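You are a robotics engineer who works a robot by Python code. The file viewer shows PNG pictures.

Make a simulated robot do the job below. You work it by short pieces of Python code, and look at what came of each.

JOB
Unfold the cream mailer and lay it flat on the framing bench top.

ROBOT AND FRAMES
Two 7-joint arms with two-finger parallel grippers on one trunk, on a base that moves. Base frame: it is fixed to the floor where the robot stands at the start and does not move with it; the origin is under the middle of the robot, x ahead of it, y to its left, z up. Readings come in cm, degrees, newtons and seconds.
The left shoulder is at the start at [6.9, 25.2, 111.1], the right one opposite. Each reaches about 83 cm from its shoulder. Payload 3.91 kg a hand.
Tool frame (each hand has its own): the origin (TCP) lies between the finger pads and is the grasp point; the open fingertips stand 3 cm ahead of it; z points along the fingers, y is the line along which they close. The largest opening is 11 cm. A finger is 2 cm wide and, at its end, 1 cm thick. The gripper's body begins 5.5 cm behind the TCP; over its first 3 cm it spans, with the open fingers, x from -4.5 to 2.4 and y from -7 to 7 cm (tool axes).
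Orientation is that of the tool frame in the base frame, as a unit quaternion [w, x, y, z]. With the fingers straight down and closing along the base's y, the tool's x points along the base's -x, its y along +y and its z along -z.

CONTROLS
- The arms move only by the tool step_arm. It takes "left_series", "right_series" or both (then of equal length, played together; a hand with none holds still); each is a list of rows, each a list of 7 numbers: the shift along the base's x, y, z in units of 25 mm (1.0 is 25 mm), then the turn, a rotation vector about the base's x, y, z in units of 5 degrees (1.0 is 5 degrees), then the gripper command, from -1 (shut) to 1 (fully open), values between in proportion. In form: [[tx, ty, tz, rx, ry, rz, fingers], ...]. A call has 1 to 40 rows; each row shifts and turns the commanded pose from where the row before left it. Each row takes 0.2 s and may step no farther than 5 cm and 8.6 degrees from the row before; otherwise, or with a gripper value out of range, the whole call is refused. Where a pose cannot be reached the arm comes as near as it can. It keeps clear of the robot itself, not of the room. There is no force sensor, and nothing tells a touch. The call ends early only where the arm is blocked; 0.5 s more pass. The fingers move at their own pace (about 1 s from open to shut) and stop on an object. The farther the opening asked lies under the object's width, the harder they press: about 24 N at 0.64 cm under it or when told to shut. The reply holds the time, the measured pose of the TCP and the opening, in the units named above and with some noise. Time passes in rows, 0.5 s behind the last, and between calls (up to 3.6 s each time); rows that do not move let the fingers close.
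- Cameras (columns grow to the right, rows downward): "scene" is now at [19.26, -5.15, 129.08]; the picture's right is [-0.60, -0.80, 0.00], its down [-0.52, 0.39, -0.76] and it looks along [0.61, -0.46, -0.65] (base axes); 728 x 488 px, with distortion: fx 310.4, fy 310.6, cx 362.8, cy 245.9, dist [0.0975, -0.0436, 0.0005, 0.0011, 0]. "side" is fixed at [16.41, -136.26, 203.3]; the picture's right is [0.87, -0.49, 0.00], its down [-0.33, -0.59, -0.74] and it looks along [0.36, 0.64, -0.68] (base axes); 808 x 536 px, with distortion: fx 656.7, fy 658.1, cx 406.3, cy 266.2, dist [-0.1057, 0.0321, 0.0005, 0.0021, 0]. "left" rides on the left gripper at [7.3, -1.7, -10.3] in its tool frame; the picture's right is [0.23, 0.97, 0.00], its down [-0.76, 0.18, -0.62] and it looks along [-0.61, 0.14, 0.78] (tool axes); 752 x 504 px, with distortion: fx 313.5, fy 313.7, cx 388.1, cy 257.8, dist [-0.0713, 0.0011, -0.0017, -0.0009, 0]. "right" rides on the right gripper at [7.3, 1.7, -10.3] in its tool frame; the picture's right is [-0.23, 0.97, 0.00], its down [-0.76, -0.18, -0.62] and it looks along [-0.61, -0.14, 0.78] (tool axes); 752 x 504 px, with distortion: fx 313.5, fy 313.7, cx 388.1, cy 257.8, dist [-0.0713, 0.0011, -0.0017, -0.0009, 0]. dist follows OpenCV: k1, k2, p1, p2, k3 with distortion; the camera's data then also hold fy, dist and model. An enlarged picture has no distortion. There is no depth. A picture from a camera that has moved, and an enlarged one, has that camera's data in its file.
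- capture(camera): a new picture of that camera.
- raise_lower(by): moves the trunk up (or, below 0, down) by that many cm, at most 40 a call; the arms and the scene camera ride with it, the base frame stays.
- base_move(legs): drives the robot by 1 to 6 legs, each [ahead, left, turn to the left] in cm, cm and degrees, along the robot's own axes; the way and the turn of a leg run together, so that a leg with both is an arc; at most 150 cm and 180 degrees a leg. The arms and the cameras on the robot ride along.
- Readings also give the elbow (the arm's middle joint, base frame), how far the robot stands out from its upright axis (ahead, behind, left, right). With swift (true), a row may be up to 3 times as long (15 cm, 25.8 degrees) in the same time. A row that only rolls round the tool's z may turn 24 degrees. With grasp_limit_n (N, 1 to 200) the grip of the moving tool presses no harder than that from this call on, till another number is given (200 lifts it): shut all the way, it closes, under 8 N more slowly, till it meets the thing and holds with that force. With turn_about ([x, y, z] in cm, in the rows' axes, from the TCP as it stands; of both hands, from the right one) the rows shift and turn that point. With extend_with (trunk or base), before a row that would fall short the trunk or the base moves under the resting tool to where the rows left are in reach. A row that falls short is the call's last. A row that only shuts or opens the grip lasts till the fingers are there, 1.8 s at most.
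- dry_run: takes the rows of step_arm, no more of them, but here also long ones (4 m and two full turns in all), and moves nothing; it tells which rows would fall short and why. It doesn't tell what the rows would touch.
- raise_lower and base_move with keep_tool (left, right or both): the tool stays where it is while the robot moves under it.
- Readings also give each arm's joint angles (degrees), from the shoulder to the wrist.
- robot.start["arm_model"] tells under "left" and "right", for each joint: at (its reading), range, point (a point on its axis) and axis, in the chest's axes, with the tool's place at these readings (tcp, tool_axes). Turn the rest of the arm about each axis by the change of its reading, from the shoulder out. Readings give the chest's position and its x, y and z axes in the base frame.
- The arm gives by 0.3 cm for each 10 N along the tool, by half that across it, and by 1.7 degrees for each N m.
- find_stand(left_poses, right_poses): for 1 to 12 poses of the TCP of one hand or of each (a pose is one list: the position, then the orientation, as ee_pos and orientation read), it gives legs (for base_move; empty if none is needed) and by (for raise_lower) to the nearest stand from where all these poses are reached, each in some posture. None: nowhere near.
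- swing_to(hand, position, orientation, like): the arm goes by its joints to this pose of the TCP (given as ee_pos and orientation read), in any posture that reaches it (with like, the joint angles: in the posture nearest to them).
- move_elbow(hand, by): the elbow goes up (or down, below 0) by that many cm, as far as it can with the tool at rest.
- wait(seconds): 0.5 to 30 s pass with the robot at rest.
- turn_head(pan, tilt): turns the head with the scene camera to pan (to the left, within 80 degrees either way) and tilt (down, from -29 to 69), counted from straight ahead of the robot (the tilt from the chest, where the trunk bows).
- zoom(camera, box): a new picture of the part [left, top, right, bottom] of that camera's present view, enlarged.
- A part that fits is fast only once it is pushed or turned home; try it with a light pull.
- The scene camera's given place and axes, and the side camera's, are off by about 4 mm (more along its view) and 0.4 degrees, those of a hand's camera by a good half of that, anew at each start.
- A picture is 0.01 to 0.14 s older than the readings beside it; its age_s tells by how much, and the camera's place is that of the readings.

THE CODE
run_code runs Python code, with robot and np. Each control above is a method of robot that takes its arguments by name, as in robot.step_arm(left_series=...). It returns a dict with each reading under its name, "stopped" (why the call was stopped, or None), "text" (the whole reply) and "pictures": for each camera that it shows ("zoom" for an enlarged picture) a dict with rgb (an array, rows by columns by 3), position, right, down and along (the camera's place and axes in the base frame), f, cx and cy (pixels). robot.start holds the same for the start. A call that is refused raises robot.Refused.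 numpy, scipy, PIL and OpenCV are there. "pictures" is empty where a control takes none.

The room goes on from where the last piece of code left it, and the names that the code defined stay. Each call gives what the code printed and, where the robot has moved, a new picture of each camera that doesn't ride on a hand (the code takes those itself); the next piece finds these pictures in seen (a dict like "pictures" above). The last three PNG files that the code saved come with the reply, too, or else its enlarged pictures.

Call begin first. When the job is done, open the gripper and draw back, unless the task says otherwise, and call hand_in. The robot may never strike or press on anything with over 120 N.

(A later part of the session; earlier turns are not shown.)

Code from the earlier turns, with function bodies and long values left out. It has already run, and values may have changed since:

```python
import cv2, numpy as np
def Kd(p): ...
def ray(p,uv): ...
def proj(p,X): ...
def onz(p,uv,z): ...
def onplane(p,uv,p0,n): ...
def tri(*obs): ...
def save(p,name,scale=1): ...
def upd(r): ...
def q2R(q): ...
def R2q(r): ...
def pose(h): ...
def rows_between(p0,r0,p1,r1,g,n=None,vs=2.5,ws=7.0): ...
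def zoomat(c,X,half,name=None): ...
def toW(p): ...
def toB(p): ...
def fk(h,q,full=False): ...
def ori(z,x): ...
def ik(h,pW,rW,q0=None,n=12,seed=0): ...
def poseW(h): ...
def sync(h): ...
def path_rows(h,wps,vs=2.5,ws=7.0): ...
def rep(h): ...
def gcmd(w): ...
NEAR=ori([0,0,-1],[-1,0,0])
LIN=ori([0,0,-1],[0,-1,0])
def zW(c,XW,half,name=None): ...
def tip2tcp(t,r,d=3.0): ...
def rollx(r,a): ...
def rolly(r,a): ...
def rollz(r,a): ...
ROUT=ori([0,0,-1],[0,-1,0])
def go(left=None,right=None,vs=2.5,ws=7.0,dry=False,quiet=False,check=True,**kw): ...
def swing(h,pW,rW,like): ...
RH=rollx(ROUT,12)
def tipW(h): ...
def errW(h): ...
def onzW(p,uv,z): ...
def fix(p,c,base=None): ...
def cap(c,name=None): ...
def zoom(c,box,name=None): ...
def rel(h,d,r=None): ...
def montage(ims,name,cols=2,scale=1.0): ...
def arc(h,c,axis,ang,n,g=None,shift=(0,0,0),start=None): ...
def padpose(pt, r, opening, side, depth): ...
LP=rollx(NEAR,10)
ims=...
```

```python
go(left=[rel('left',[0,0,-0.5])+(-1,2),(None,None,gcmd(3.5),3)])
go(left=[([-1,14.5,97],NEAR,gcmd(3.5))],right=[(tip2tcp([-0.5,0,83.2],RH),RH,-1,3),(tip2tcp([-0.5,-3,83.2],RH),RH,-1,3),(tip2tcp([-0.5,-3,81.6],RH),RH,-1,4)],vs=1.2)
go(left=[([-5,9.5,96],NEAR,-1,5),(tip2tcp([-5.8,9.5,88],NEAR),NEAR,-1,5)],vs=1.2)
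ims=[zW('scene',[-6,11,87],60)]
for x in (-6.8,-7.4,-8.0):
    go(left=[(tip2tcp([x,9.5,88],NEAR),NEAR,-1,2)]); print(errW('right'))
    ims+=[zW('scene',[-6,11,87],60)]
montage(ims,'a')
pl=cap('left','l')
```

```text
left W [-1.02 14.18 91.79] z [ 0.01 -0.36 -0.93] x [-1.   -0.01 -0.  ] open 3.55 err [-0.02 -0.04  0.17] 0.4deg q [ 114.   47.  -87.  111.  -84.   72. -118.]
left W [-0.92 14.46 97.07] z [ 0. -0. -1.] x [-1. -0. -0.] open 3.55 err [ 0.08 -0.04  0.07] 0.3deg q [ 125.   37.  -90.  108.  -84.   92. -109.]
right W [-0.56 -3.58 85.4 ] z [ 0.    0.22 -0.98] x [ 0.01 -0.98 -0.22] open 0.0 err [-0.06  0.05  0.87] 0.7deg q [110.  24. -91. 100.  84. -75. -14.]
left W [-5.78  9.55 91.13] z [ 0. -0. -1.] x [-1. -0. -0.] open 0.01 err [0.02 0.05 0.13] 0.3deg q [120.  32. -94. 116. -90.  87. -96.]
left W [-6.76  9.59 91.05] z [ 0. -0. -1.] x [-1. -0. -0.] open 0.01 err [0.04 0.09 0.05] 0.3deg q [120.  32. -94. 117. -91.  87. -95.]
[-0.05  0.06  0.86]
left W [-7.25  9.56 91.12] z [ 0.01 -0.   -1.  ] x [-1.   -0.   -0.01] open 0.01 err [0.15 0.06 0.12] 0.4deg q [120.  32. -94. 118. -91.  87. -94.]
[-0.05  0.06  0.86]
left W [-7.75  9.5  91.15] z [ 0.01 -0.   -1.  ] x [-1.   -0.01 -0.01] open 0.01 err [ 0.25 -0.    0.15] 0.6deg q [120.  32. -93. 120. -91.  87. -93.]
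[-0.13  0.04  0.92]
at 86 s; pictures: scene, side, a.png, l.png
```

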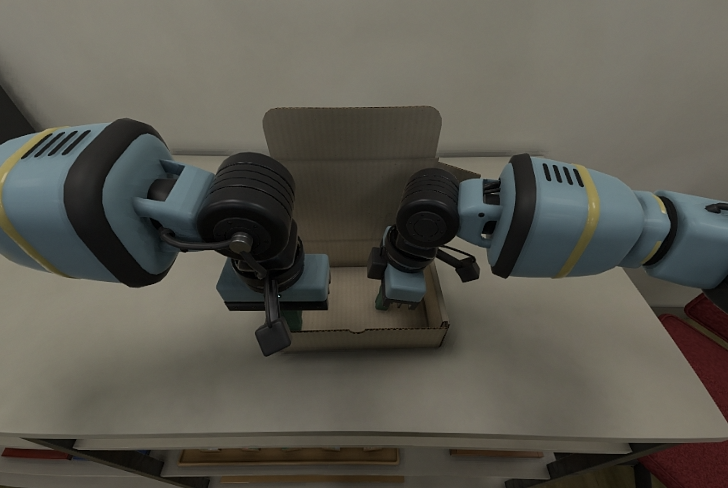

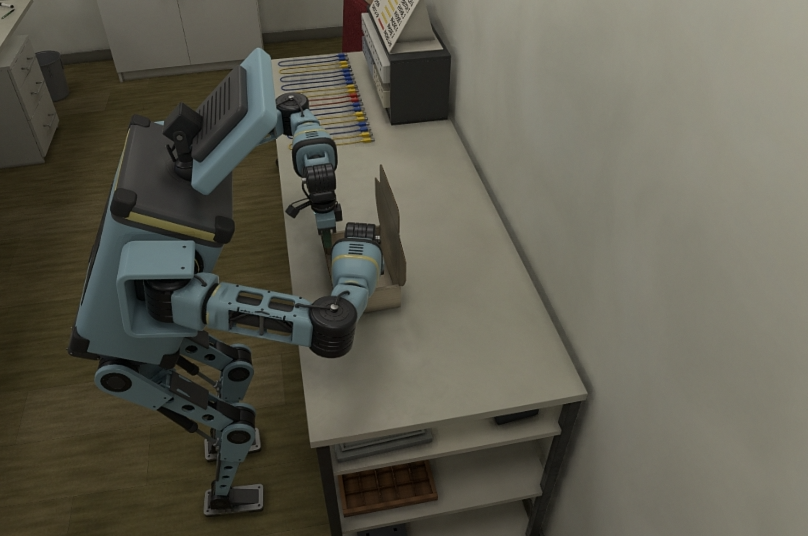

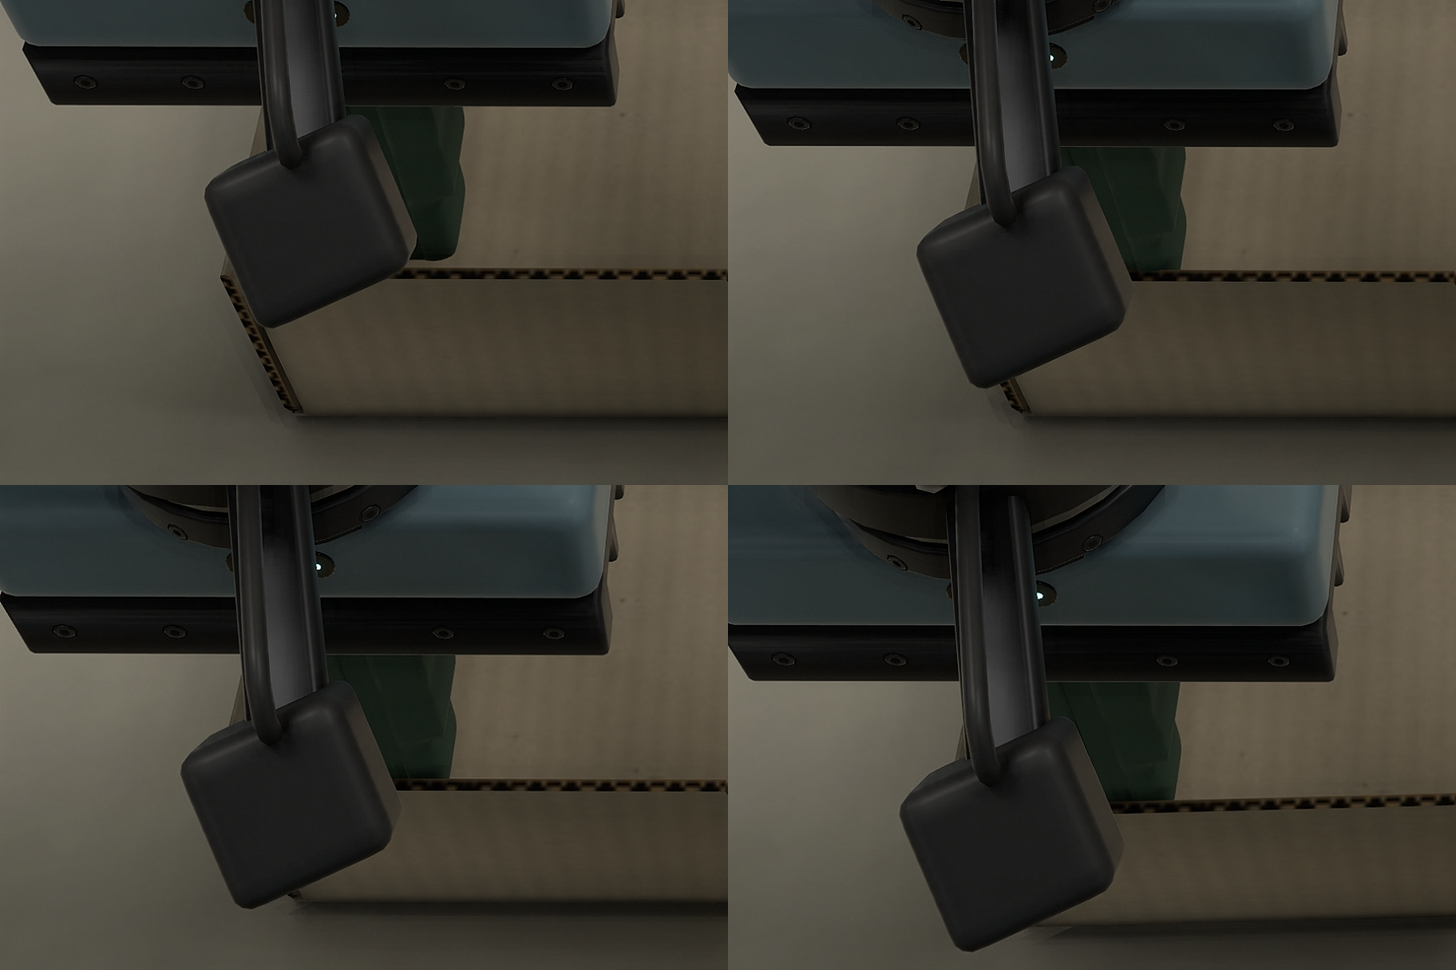

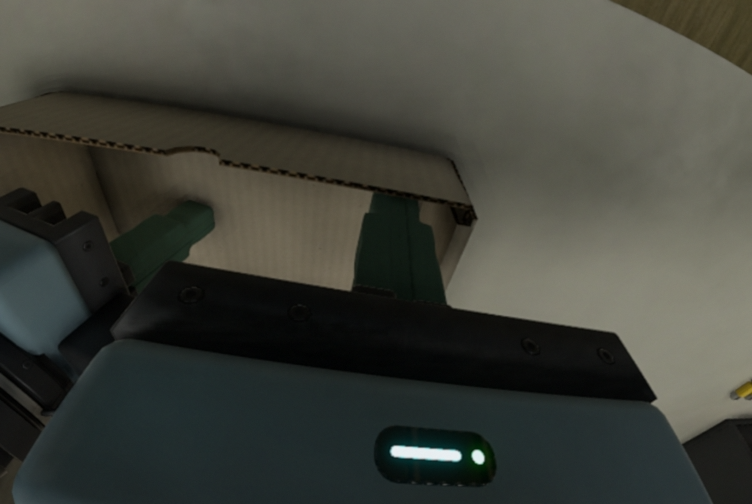

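```python
z1=zoom('left',[400,150,526,234],'a')
z2=zW('scene',[-6,-10,87],60,'b')
z3=zoom('side',[305,245,440,335],'c')
```

```text
at 86 s; pictures: a.png, b.png, c.png
```

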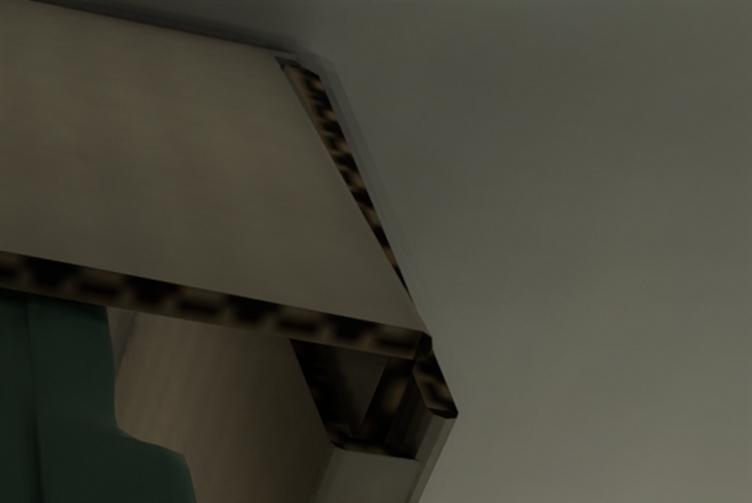

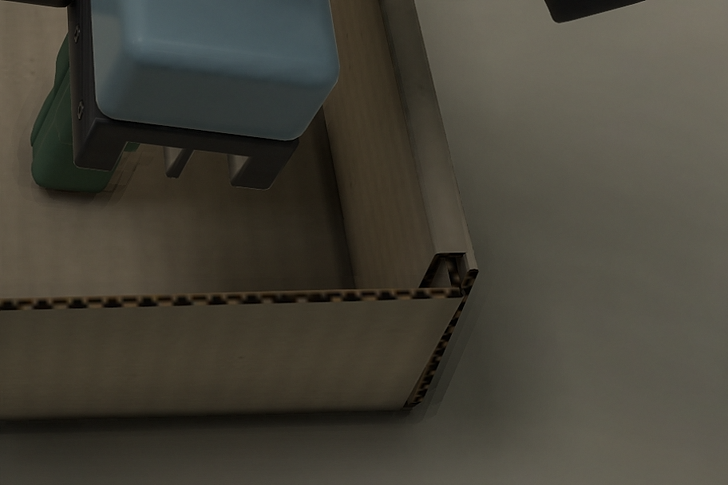

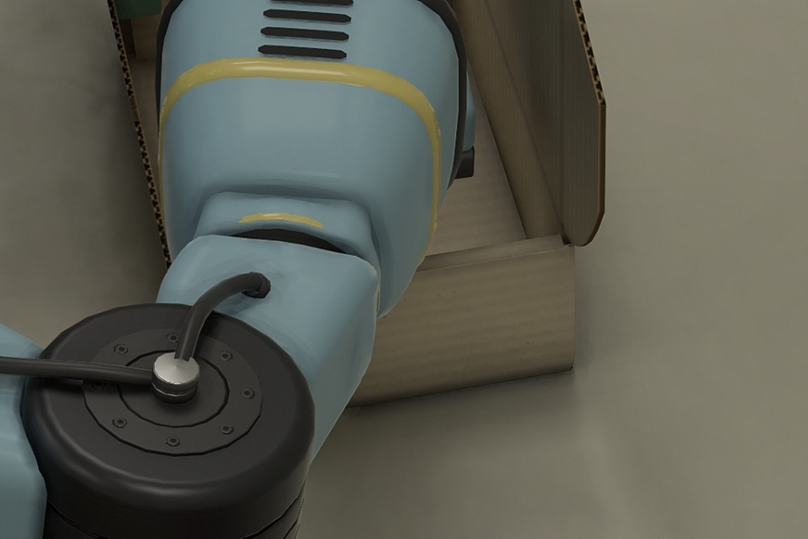

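```python
go(left=[(tip2tcp([-6,9.5,88],NEAR),NEAR,-1,3),([-5,12,98],NEAR,-1)],vs=1.5)
go(right=[(tip2tcp([-0.5,-3,83.5],RH),RH,-1,3)])
RH2=rollz(rollx(ROUT,8),2)
go(right=[(tip2tcp([-0.3,-4.5,83.5],RH2),RH2,gcmd(9),6)])
go(right=[(tip2tcp([-0.3,-4.5,81.5],RH2),RH2,gcmd(9),5)])
def hook_ori(a,lean,e=0):
    return rollz(rolly(rollx(LIN,lean),-e),a)
HK=hook_ori(22,15); print(HK.as_matrix())
go(left=[([-3,13,98],HK,1)])
pl=cap('left','l')
z=zW('scene',[0,0,86],130,'a')
```

```text
left W [-4.83 11.91 98.  ] z [ 0. -0. -1.] x [-1.   -0.01 -0.  ] open 0.01 err [ 0.17 -0.09  0.  ] 0.4deg q [ 127.   35.  -88.  114.  -82.   93. -101.]
right W [-0.52 -3.69 86.57] z [-0.    0.21 -0.98] x [ 0.   -0.98 -0.21] open 0.0 err [-0.02 -0.07  0.14] 0.3deg q [113.  25. -91. 101.  86. -76. -14.]
right W [-0.33 -4.95 86.54] z [-0.    0.14 -0.99] x [ 0.03 -0.99 -0.14] open 9.06 err [-0.05 -0.03  0.07] 0.3deg q [114.  24. -92. 101.  86. -79. -16.]
right W [-0.33 -4.94 85.32] z [-0.    0.14 -0.99] x [ 0.03 -0.99 -0.14] open 9.05 err [-0.05 -0.02  0.85] 0.2deg q [112.  24. -92. 100.  85. -78. -16.]
[[ 0.36 -0.93 -0.1 ]
 [-0.9  -0.37  0.24]
 [-0.26 -0.   -0.97]]
left W [-2.95 13.05 98.04] z [-0.09  0.24 -0.97] x [ 0.37 -0.89 -0.26] open 11.05 err [0.05 0.05 0.04] 0.7deg q [ 136.   27. -101.  104.  -75.   99.    7.]
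at 95 s; pictures: scene, side, l.png, a.png
```

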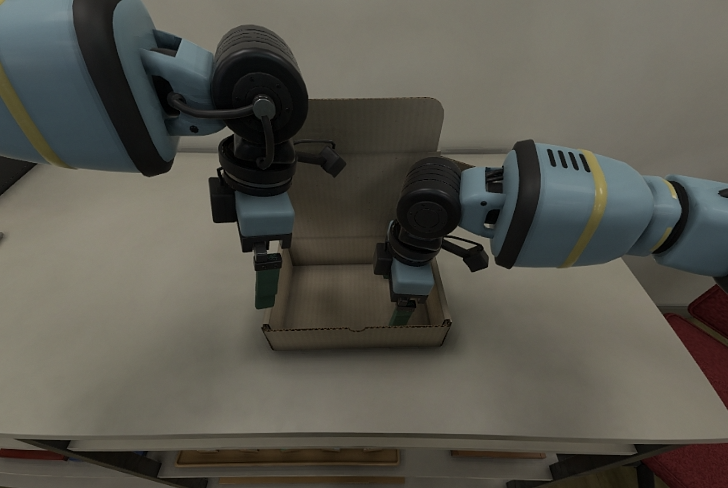

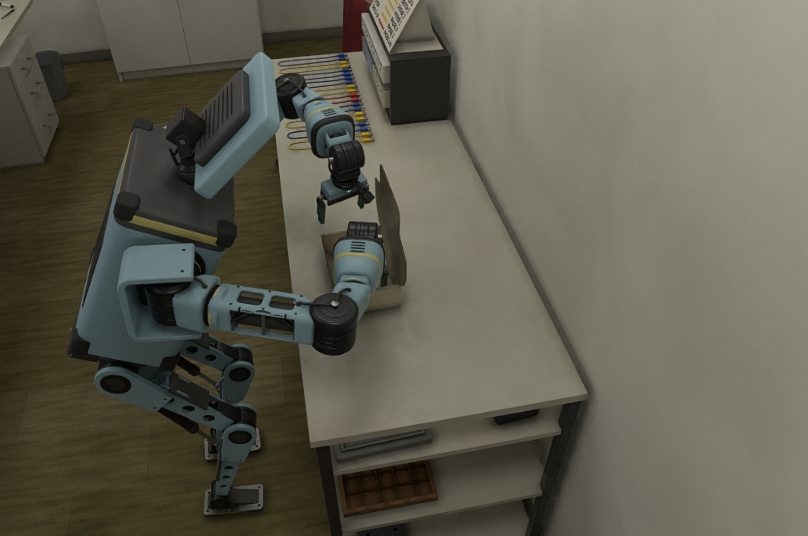

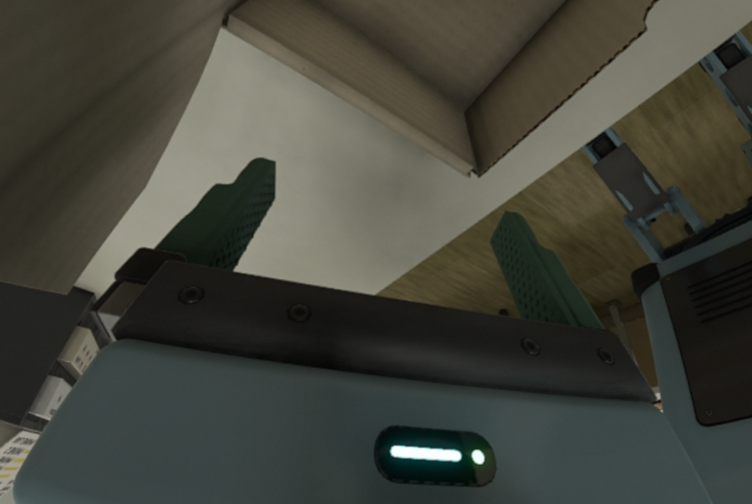

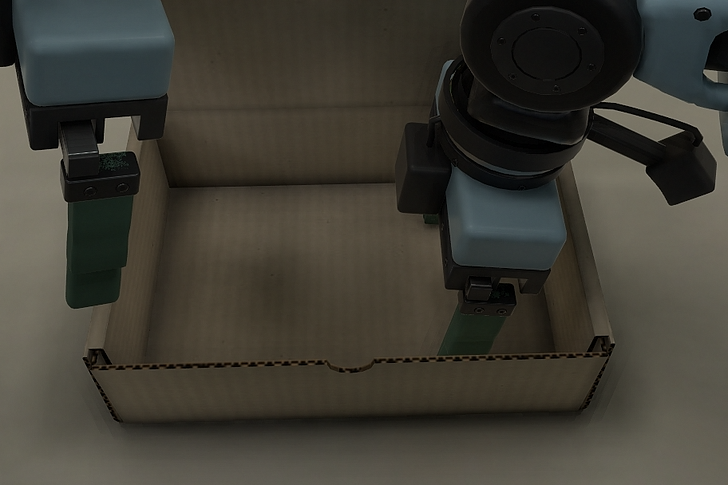

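```python
za=zoom('left',[405,100,531,184],'a')
zb=zW('scene',[-7,12.5,87],60,'b')
zc=zoom('left',[200,0,326,84],'c')
```

```text
at 95 s; pictures: a.png, b.png, c.png
```

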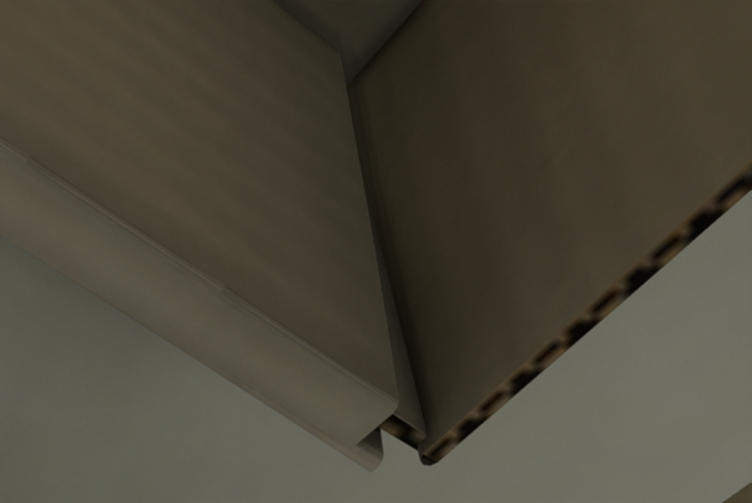

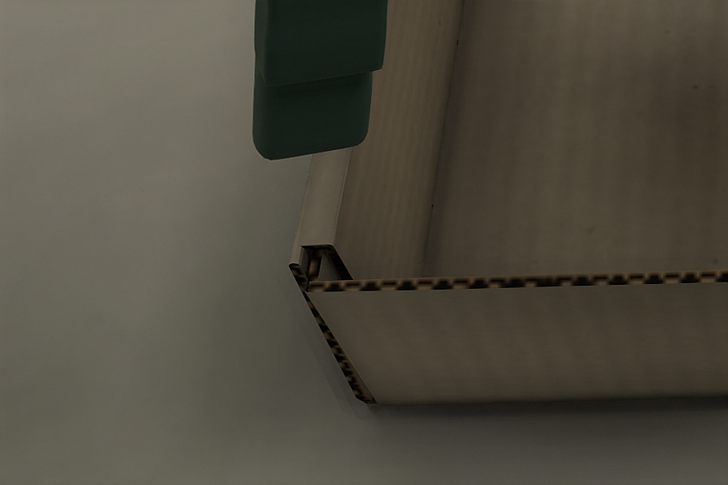

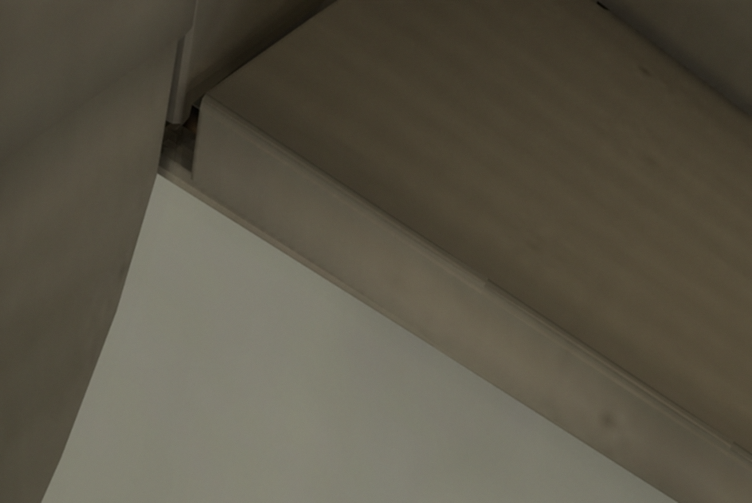

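```python
def triW(*o):
    X,e=tri(*o); return toW(X),e
for n,a,b in [('C front top',(398,406),(333,246)),('spine outer front',(356,446),(303,246)),('outer wall top front',(374,471),(292,264)),('front wall top end',(428,464),(309,290))]:
    print(n,*triW((za,a),(zb,b)), onzW(za,a,89.5), onzW(zb,b,89.5))
print('C back top',onzW(zc,(203,97),89.45))
print('inner bottom front',onzW(za,(342,53),82.35),'corner',onzW(za,(353,84),82.35))
print('front wall inner top', onzW(za,(425,447),89.45),onzW(za,(752,163),89.45))
print('slot dot',onzW(zc,(603,5),82.3),onzW(zb,(432,206),82.3),onzW(zb,(458,42),82.3))
```

```text
C front top [-8.24 12.6  89.43] [0.13 0.13] [-8.22 12.7  89.5 ] [-8.32 12.44 89.5 ]
spine outer front [-8.26 13.25 89.46] [0.13 0.13] [-8.26 13.37 89.5 ] [-8.32 13.1  89.5 ]
outer wall top front [-8.69 13.39 89.45] [0.12 0.12] [-8.68 13.49 89.5 ] [-8.76 13.25 89.5 ]
front wall top end [-9.21 12.98 89.28] [0.16 0.16] [-9.09 13.05 89.5 ] [-9.37 12.74 89.5 ]
C back top [ 7.11 13.35 89.45]
inner bottom front [-7.93 12.49 82.35] corner [-8.36 12.71 82.35]
front wall inner top [-8.91 12.93 89.45] [-8.82  8.67 89.45]
slot dot [ 5.22 13.02 82.3 ] [-3.27 12.45 82.3 ] [ 1.97 12.61 82.3 ]
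at 95 s; pictures: none, as the robot has not moved
```

```python
HK=hook_ori(23.5,8,2); print(HK.as_matrix())
def ptpose(pt,r,tp): return np.array(pt,float)-r.apply(tp)
F1=[-1,5.5,3]
def toolpt(h,tp):
    p,r=poseW(h); return p+r.apply(tp)
def servo(h,pt,r,tp,g,n=2,iters=2,tol=0.06,axes=(1,1,1)):
    go(**{h:[(ptpose(pt,r,tp),r,g,n)]},quiet=True)
    for i in range(iters):
        e=(np.array(pt)-toolpt(h,tp))*np.array(axes)
        if np.abs(e).max()<tol: break
        go(**{h:[rel(h,e)+(g,1)]},quiet=True)
    print('pt',toolpt(h,tp),'err',errW(h))
go(left=[(ptpose([-7.4,12.1,91],HK,F1),HK,1)],vs=1.5)
servo('left',[-7.4,12.15,88.7],HK,F1,1,n=4)
def views(nm='a'):
    a=zoom('left',[445,150,571,234]); b=zW('scene',[-7,12.5,87],60)
    return [a,b]
montage(views(),'a'); pl=cap('left','l')
```

```text
[[ 0.4  -0.92 -0.02]
 [-0.91 -0.4   0.14]
 [-0.14 -0.03 -0.99]]
left W [-1.77 13.05 93.9 ] z [-0.02  0.15 -0.99] x [ 0.4  -0.9  -0.15] open 11.05 err [ 0.12  0.09 -0.12] 0.5deg q [ 132.   30. -101.  106.  -82.   91.    8.]
pt [-7.24 12.22 88.74] err [ 0.03  0.09 -0.02]
at 98 s; pictures: scene, side, a.png, l.png
```

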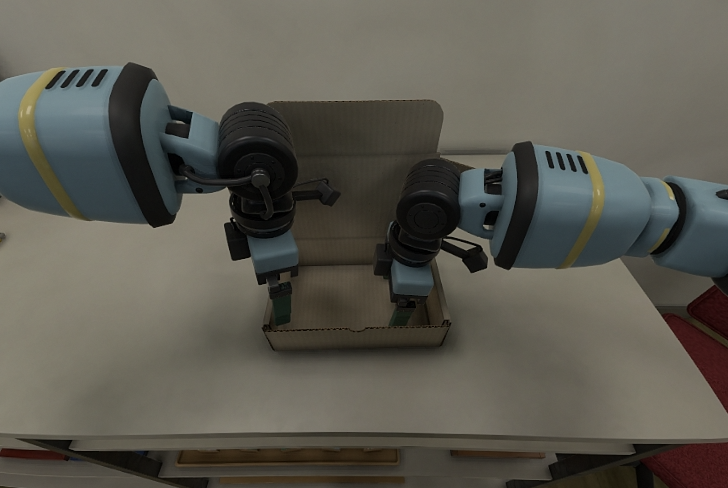

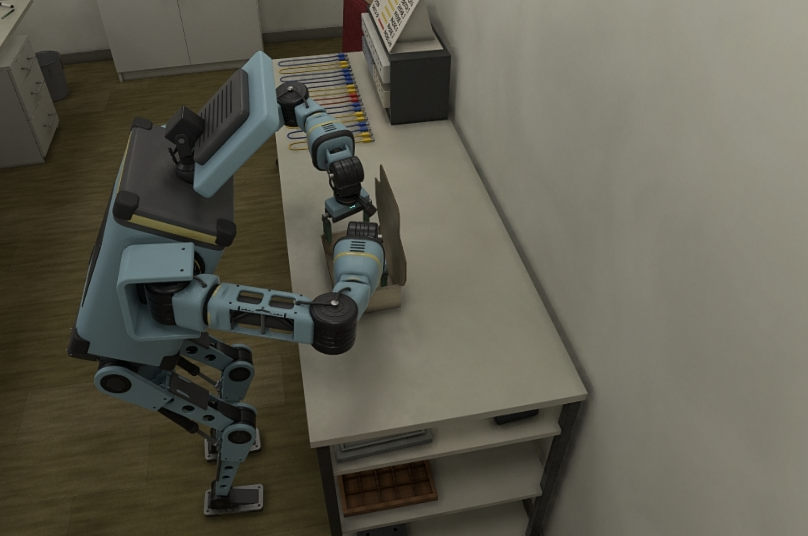

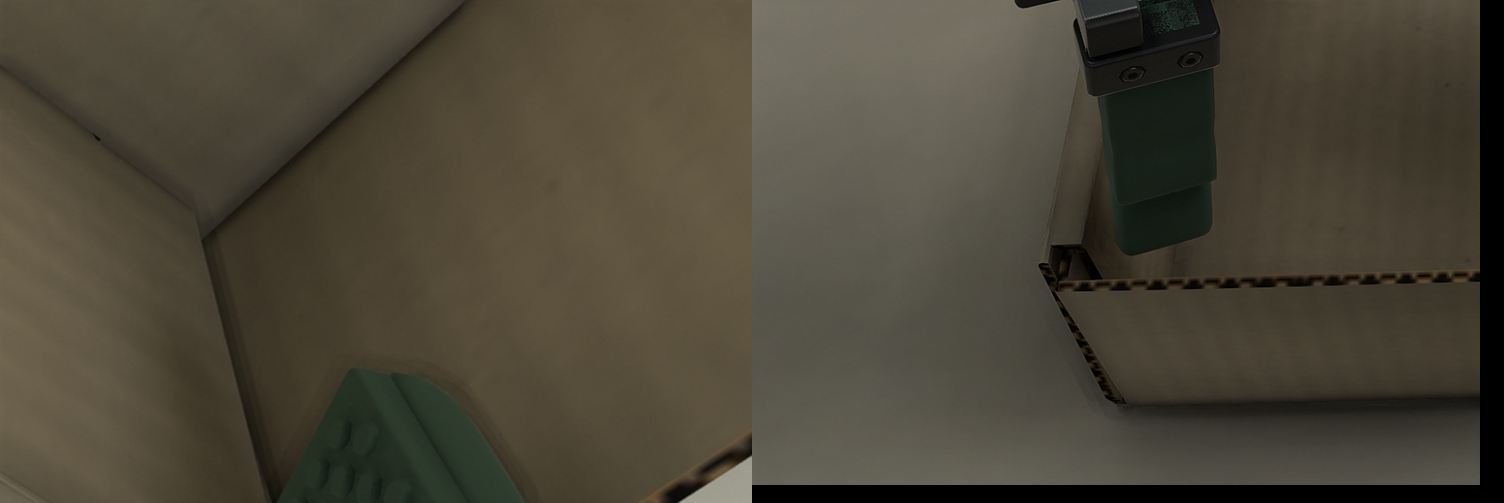

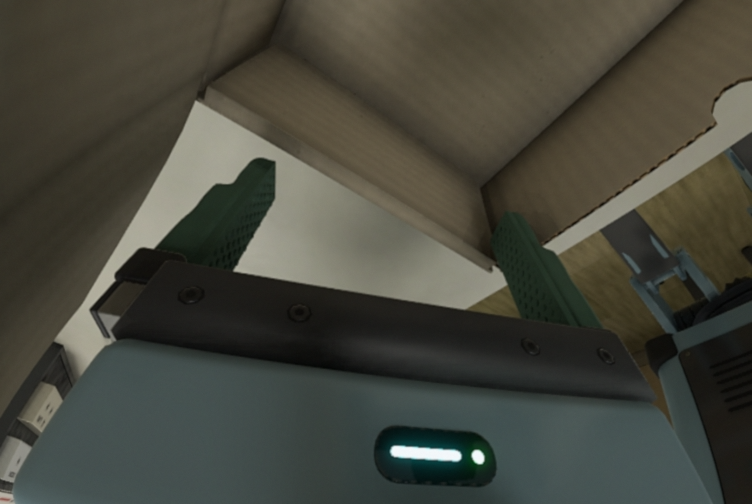

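```python
def views():
    return [zoom('left',[440,190,566,274]), zW('scene',[-7,12.5,87],60)]
go(left=[(ptpose([-8.45,12.15,88.5],HK,F1),HK,1,4)],quiet=True); print(toolpt('left',F1),errW('left'),errW('right'))
ims=views()
go(left=[(ptpose([-8.45,12.75,88.5],HK,F1),HK,1,3)],quiet=True); print(toolpt('left',F1),errW('left'),errW('right'))
ims+=views()
montage(ims,'a')
```

```text
[-8.14 12.11 88.56] [ 0.28 -0.02  0.1 ] [-0.08  0.02  0.85]
[-8.09 12.42 88.65] [ 0.33 -0.24  0.18] [-0.08  0.01  0.85]
at 100 s; pictures: scene, side, a.png
```

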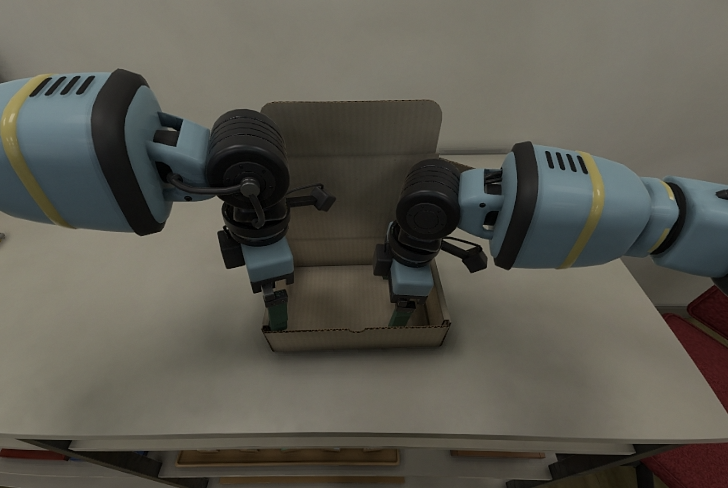

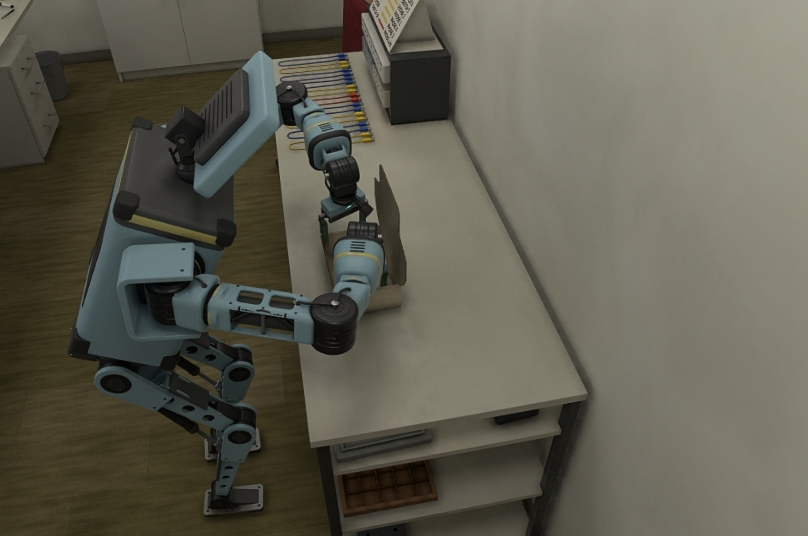

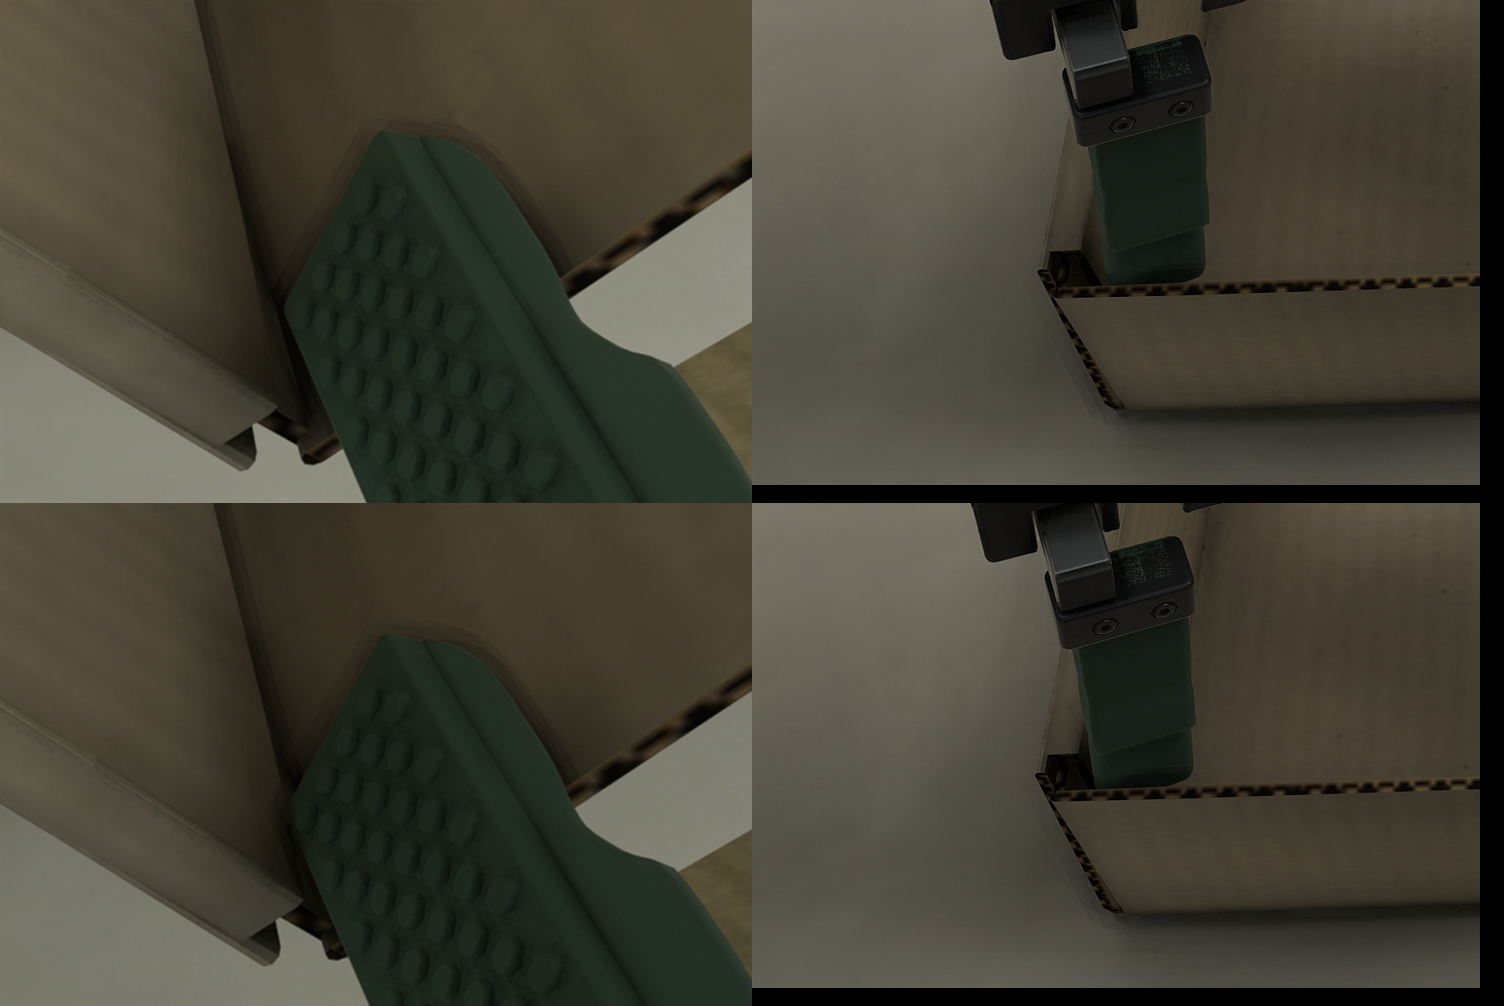

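```python
go(left=[(ptpose([-7.4,12.0,88.6],HK,F1),HK,1,3),(ptpose([-7.4,12.0,93],HK,F1),HK,1,3)])
go(right=[(tip2tcp([-0.3,-4.5,83.5],RH2),RH2,gcmd(9),3),(None,None,-1,5),(tip2tcp([-1,-5,93],RH2),RH2,-1)],vs=2)
RA=rollx(NEAR,-30); RB=rollx(rolly(NEAR,-35),30)
print(RA.as_matrix(),RB.as_matrix())
go(left=[([-6,14,99],NEAR,-1),(tip2tcp([-7,3,93],RA),RA,-1)],right=[([-4,-12,100],rollz(NEAR,30),-1),(tip2tcp([4,1,92],RB),RB,-1)],dry=True)
```

```text
left W [-1.95 13.05 96.09] z [-0.02  0.14 -0.99] x [ 0.4  -0.9  -0.14] open 11.03 err [-0.06  0.19  0.07] 0.3deg q [ 133.   30. -100.  106.  -80.   93.    8.]
right W [-0.92 -5.53 96.09] z [ 0.    0.14 -0.99] x [ 0.03 -0.99 -0.14] open 0.0 err [ 0.06 -0.11  0.12] 0.5deg q [122.  26. -86. 103.  96. -87. -14.]
[[-1.    0.    0.  ]
 [ 0.    0.87 -0.5 ]
 [-0.   -0.5  -0.87]] [[-0.82  0.    0.57]
 [ 0.29  0.87  0.41]
 [-0.5   0.5  -0.71]]
22 rows every row is in reach
at 106 s; pictures: scene, side
```

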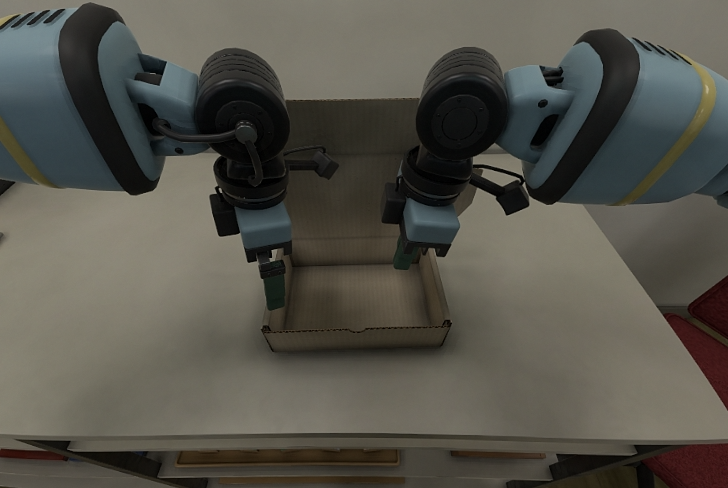

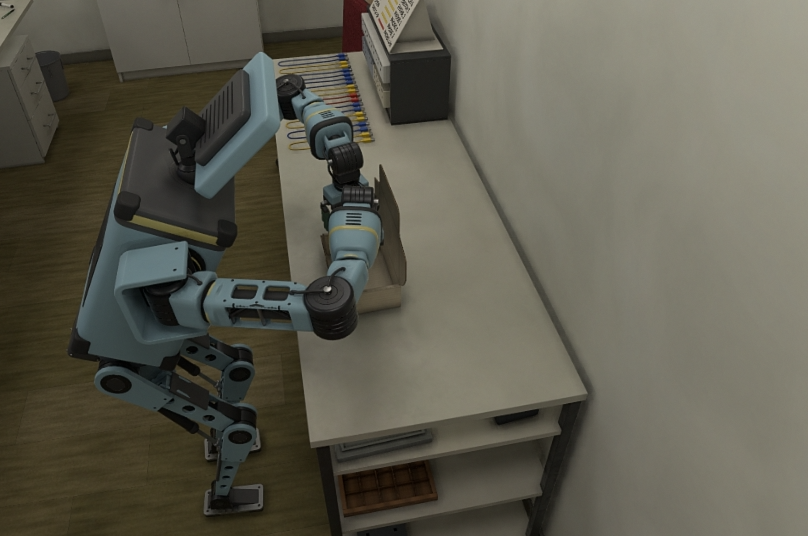

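```python
go(left=[([-6,16,99],NEAR,-1)],right=[([-4,-12,100],rollz(NEAR,30),-1)])
go(right=[(tip2tcp([3,2,92],RB),RB,-1),(tip2tcp([5.5,3,88.0],RB),RB,-1)],vs=2)
go(left=[(tip2tcp([-6.5,6,93],RA),RA,-1)],vs=2)
pl=cap('left','l');pr=cap('right','r')
```

```text
left W [-5.99 16.1  99.05] z [-0. -0. -1.] x [-1. -0.  0.] open 0.02 err [0.01 0.1  0.05] 0.2deg q [ 130.   43.  -90.  119.  -79.   93. -104.]
right W [ -4.07 -12.09  99.97] z [ 0.  0. -1.] x [-0.87 -0.5  -0.  ] open 0.0 err [-0.07 -0.09 -0.03] 0.2deg q [129.  34. -88. 112. 101. -94.  49.]
right W [ 3.82  1.81 90.31] z [ 0.57  0.41 -0.71] x [-0.82  0.29 -0.5 ] open 0.0 err [0.04 0.04 0.18] 0.1deg q [109.  24. -92. 112.  40. -64. 109.]
left W [-6.34  7.51 95.78] z [-0.   -0.5  -0.87] x [-1. -0.  0.] open 0.02 err [0.16 0.01 0.18] 0.2deg q [ 115.   45.  -84.  122.  -83.   65. -105.]
at 115 s; pictures: scene, side, l.png, r.png
```

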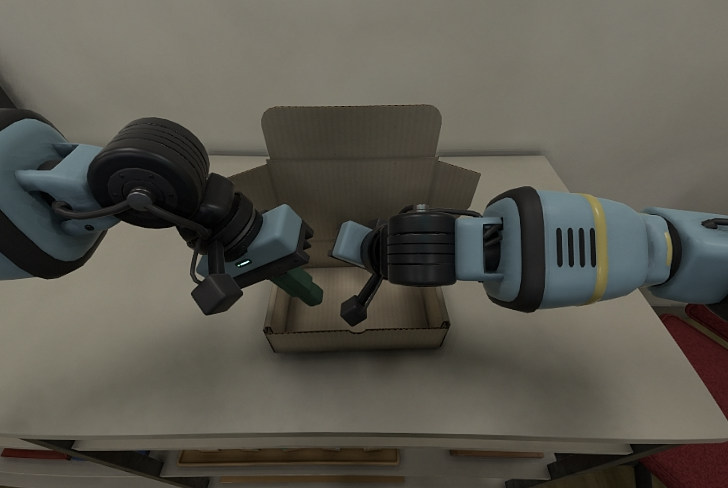

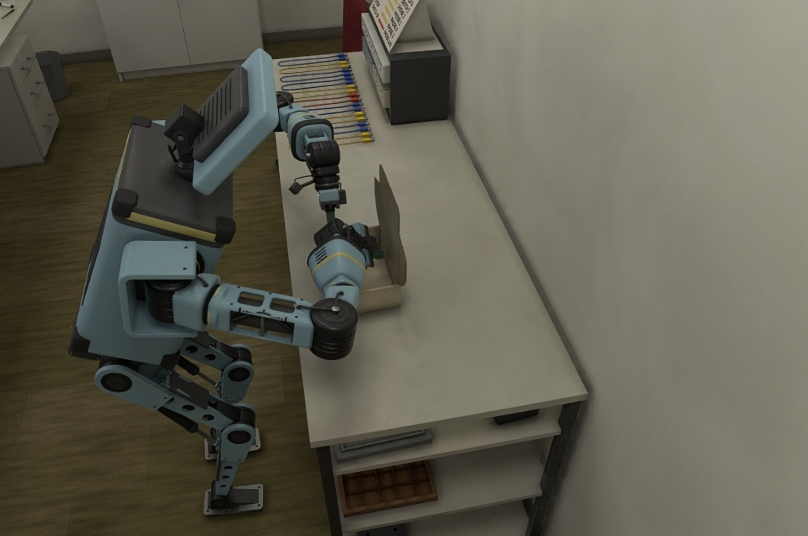

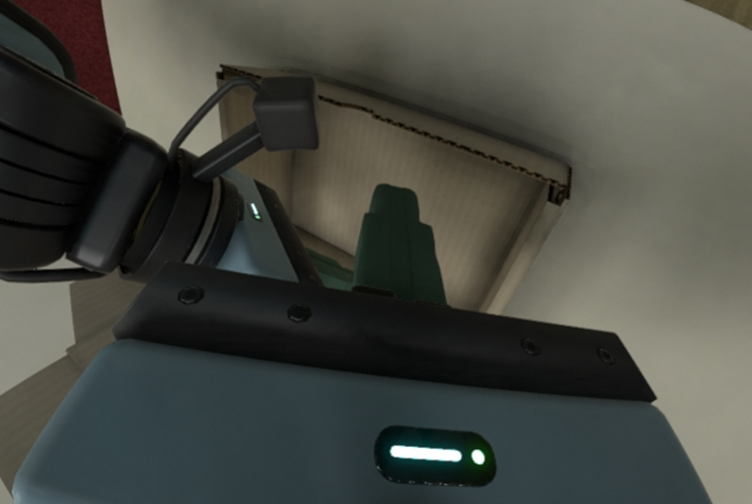

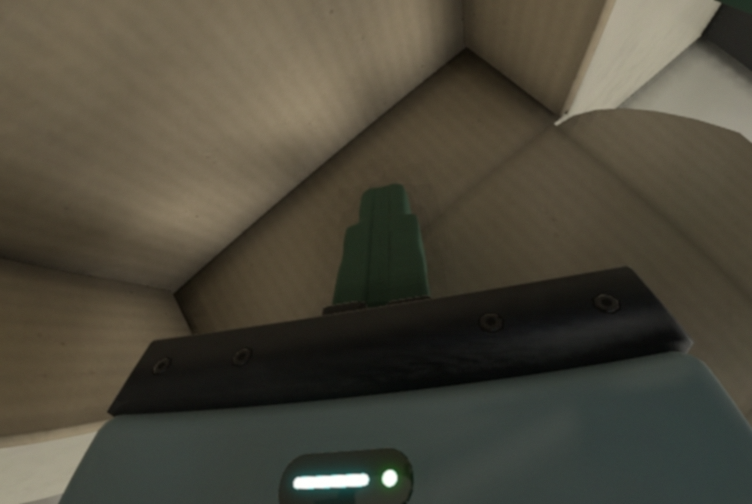

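```python
RB=rollz(rollx(rolly(NEAR,-35),30),10)
go(right=[(tip2tcp([5.8,4.4,87.7],RB),RB,-1,4)],quiet=True)
go(left=[(tip2tcp([-6.8,3.2,88.0],RA),RA,-1)],vs=1.5,quiet=True)
print(tipW('left'),errW('left'),tipW('right'),errW('right'))
def v2(): return [zW('scene',[-5,12.5,87],70), zW('scene',[-5,-10,87],70)]
ims=[]
for xl,xr in [(-7.5,6.7),(-7.8,7.4),(-8.0,7.9)]:
    go(left=[(tip2tcp([xl,3.2,88.0],RA),RA,-1,3)],right=[(tip2tcp([xr,4.4,87.7],RB),RB,-1,3)],quiet=True)
    print(tipW('left'),errW('left'),tipW('right'),errW('right'))
pl=cap('left','l');pr=cap('right','r')
```

```text
[-6.74  3.24 87.97] [ 0.07  0.04 -0.03] [ 5.91  4.51 87.78] [0.1  0.12 0.09]
[-7.32  3.3  88.08] [0.18 0.1  0.08] [ 6.79  4.5  87.89] [0.09 0.11 0.19]
[-7.43  3.36 88.1 ] [0.34 0.16 0.1 ] [ 7.29  4.53 87.75] [-0.1   0.13  0.05]
[-7.36  3.5  88.23] [0.59 0.3  0.23] [ 7.27  4.53 87.77] [-0.6   0.13  0.09]
at 120 s; pictures: scene, side, l.png, r.png
```

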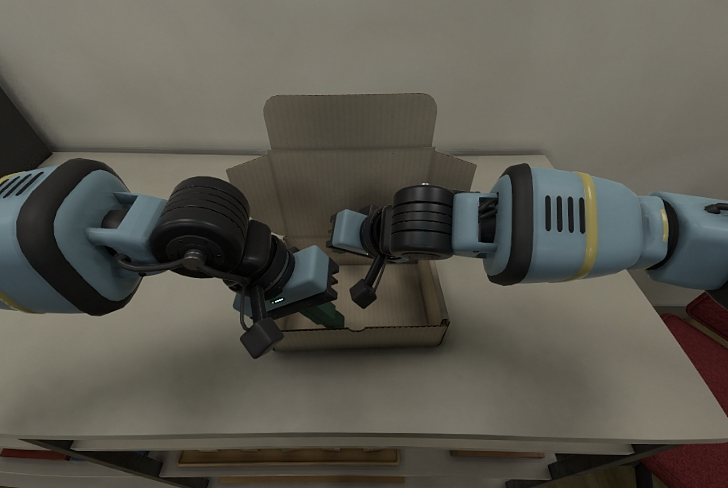

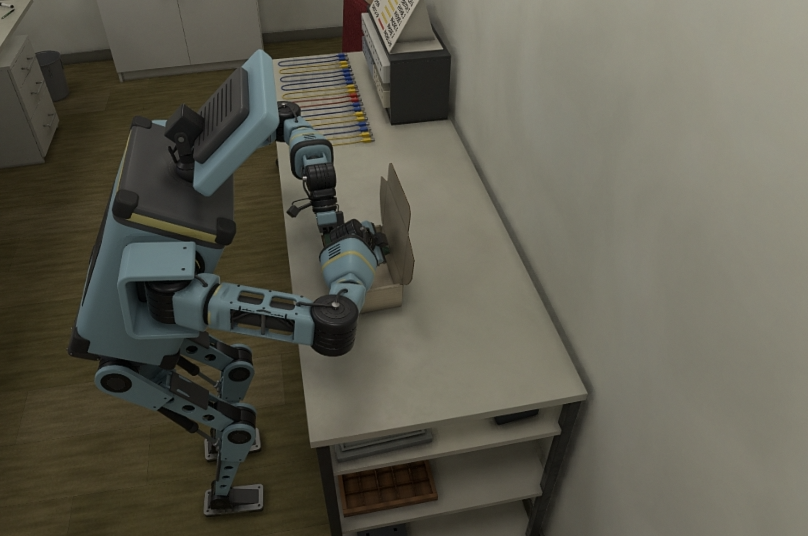

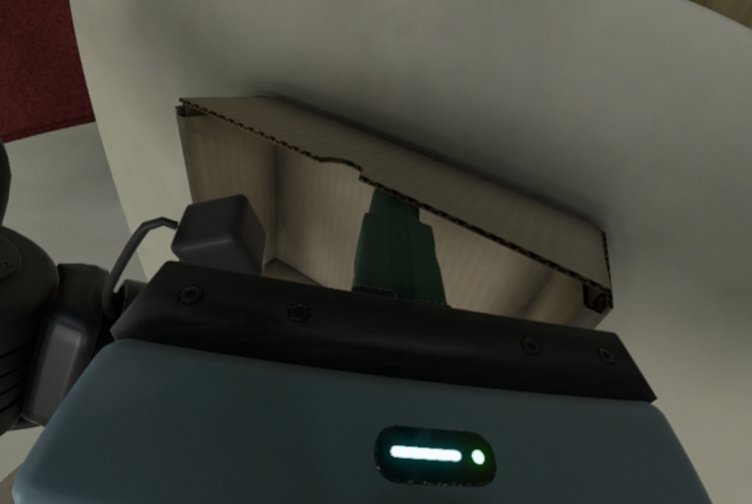

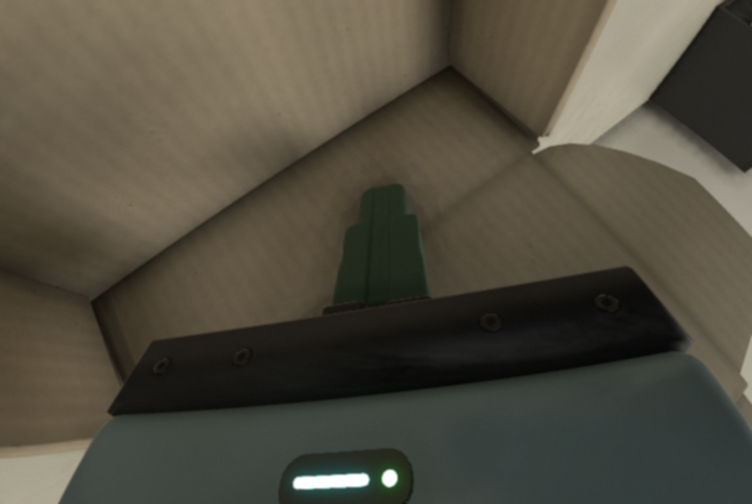

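```python
def v3(): return [zoom('left',[535,250,661,334]), zW('scene',[-5,-10,87],60)]
ims=v3()
for xl,xr in [(-8.2,8.15),(-8.4,8.4)]:
    go(left=[(tip2tcp([xl,3.2,88.0],RA),RA,-1,3)],right=[(tip2tcp([xr,4.4,87.7],RB),RB,-1,3)],quiet=True)
    print(tipW('left'),errW('left'),tipW('right'),errW('right'))
    ims+=v3()
montage(ims,'a')
```

```text
[-7.36  3.5  88.24] [0.77 0.3  0.24] [ 7.3   4.52 87.79] [-0.81  0.1   0.1 ]
[-7.24  3.42 88.18] [1.07 0.22 0.18] [ 7.45  4.74 87.75] [-0.89  0.31  0.07]
at 122 s; pictures: scene, side, a.png
```

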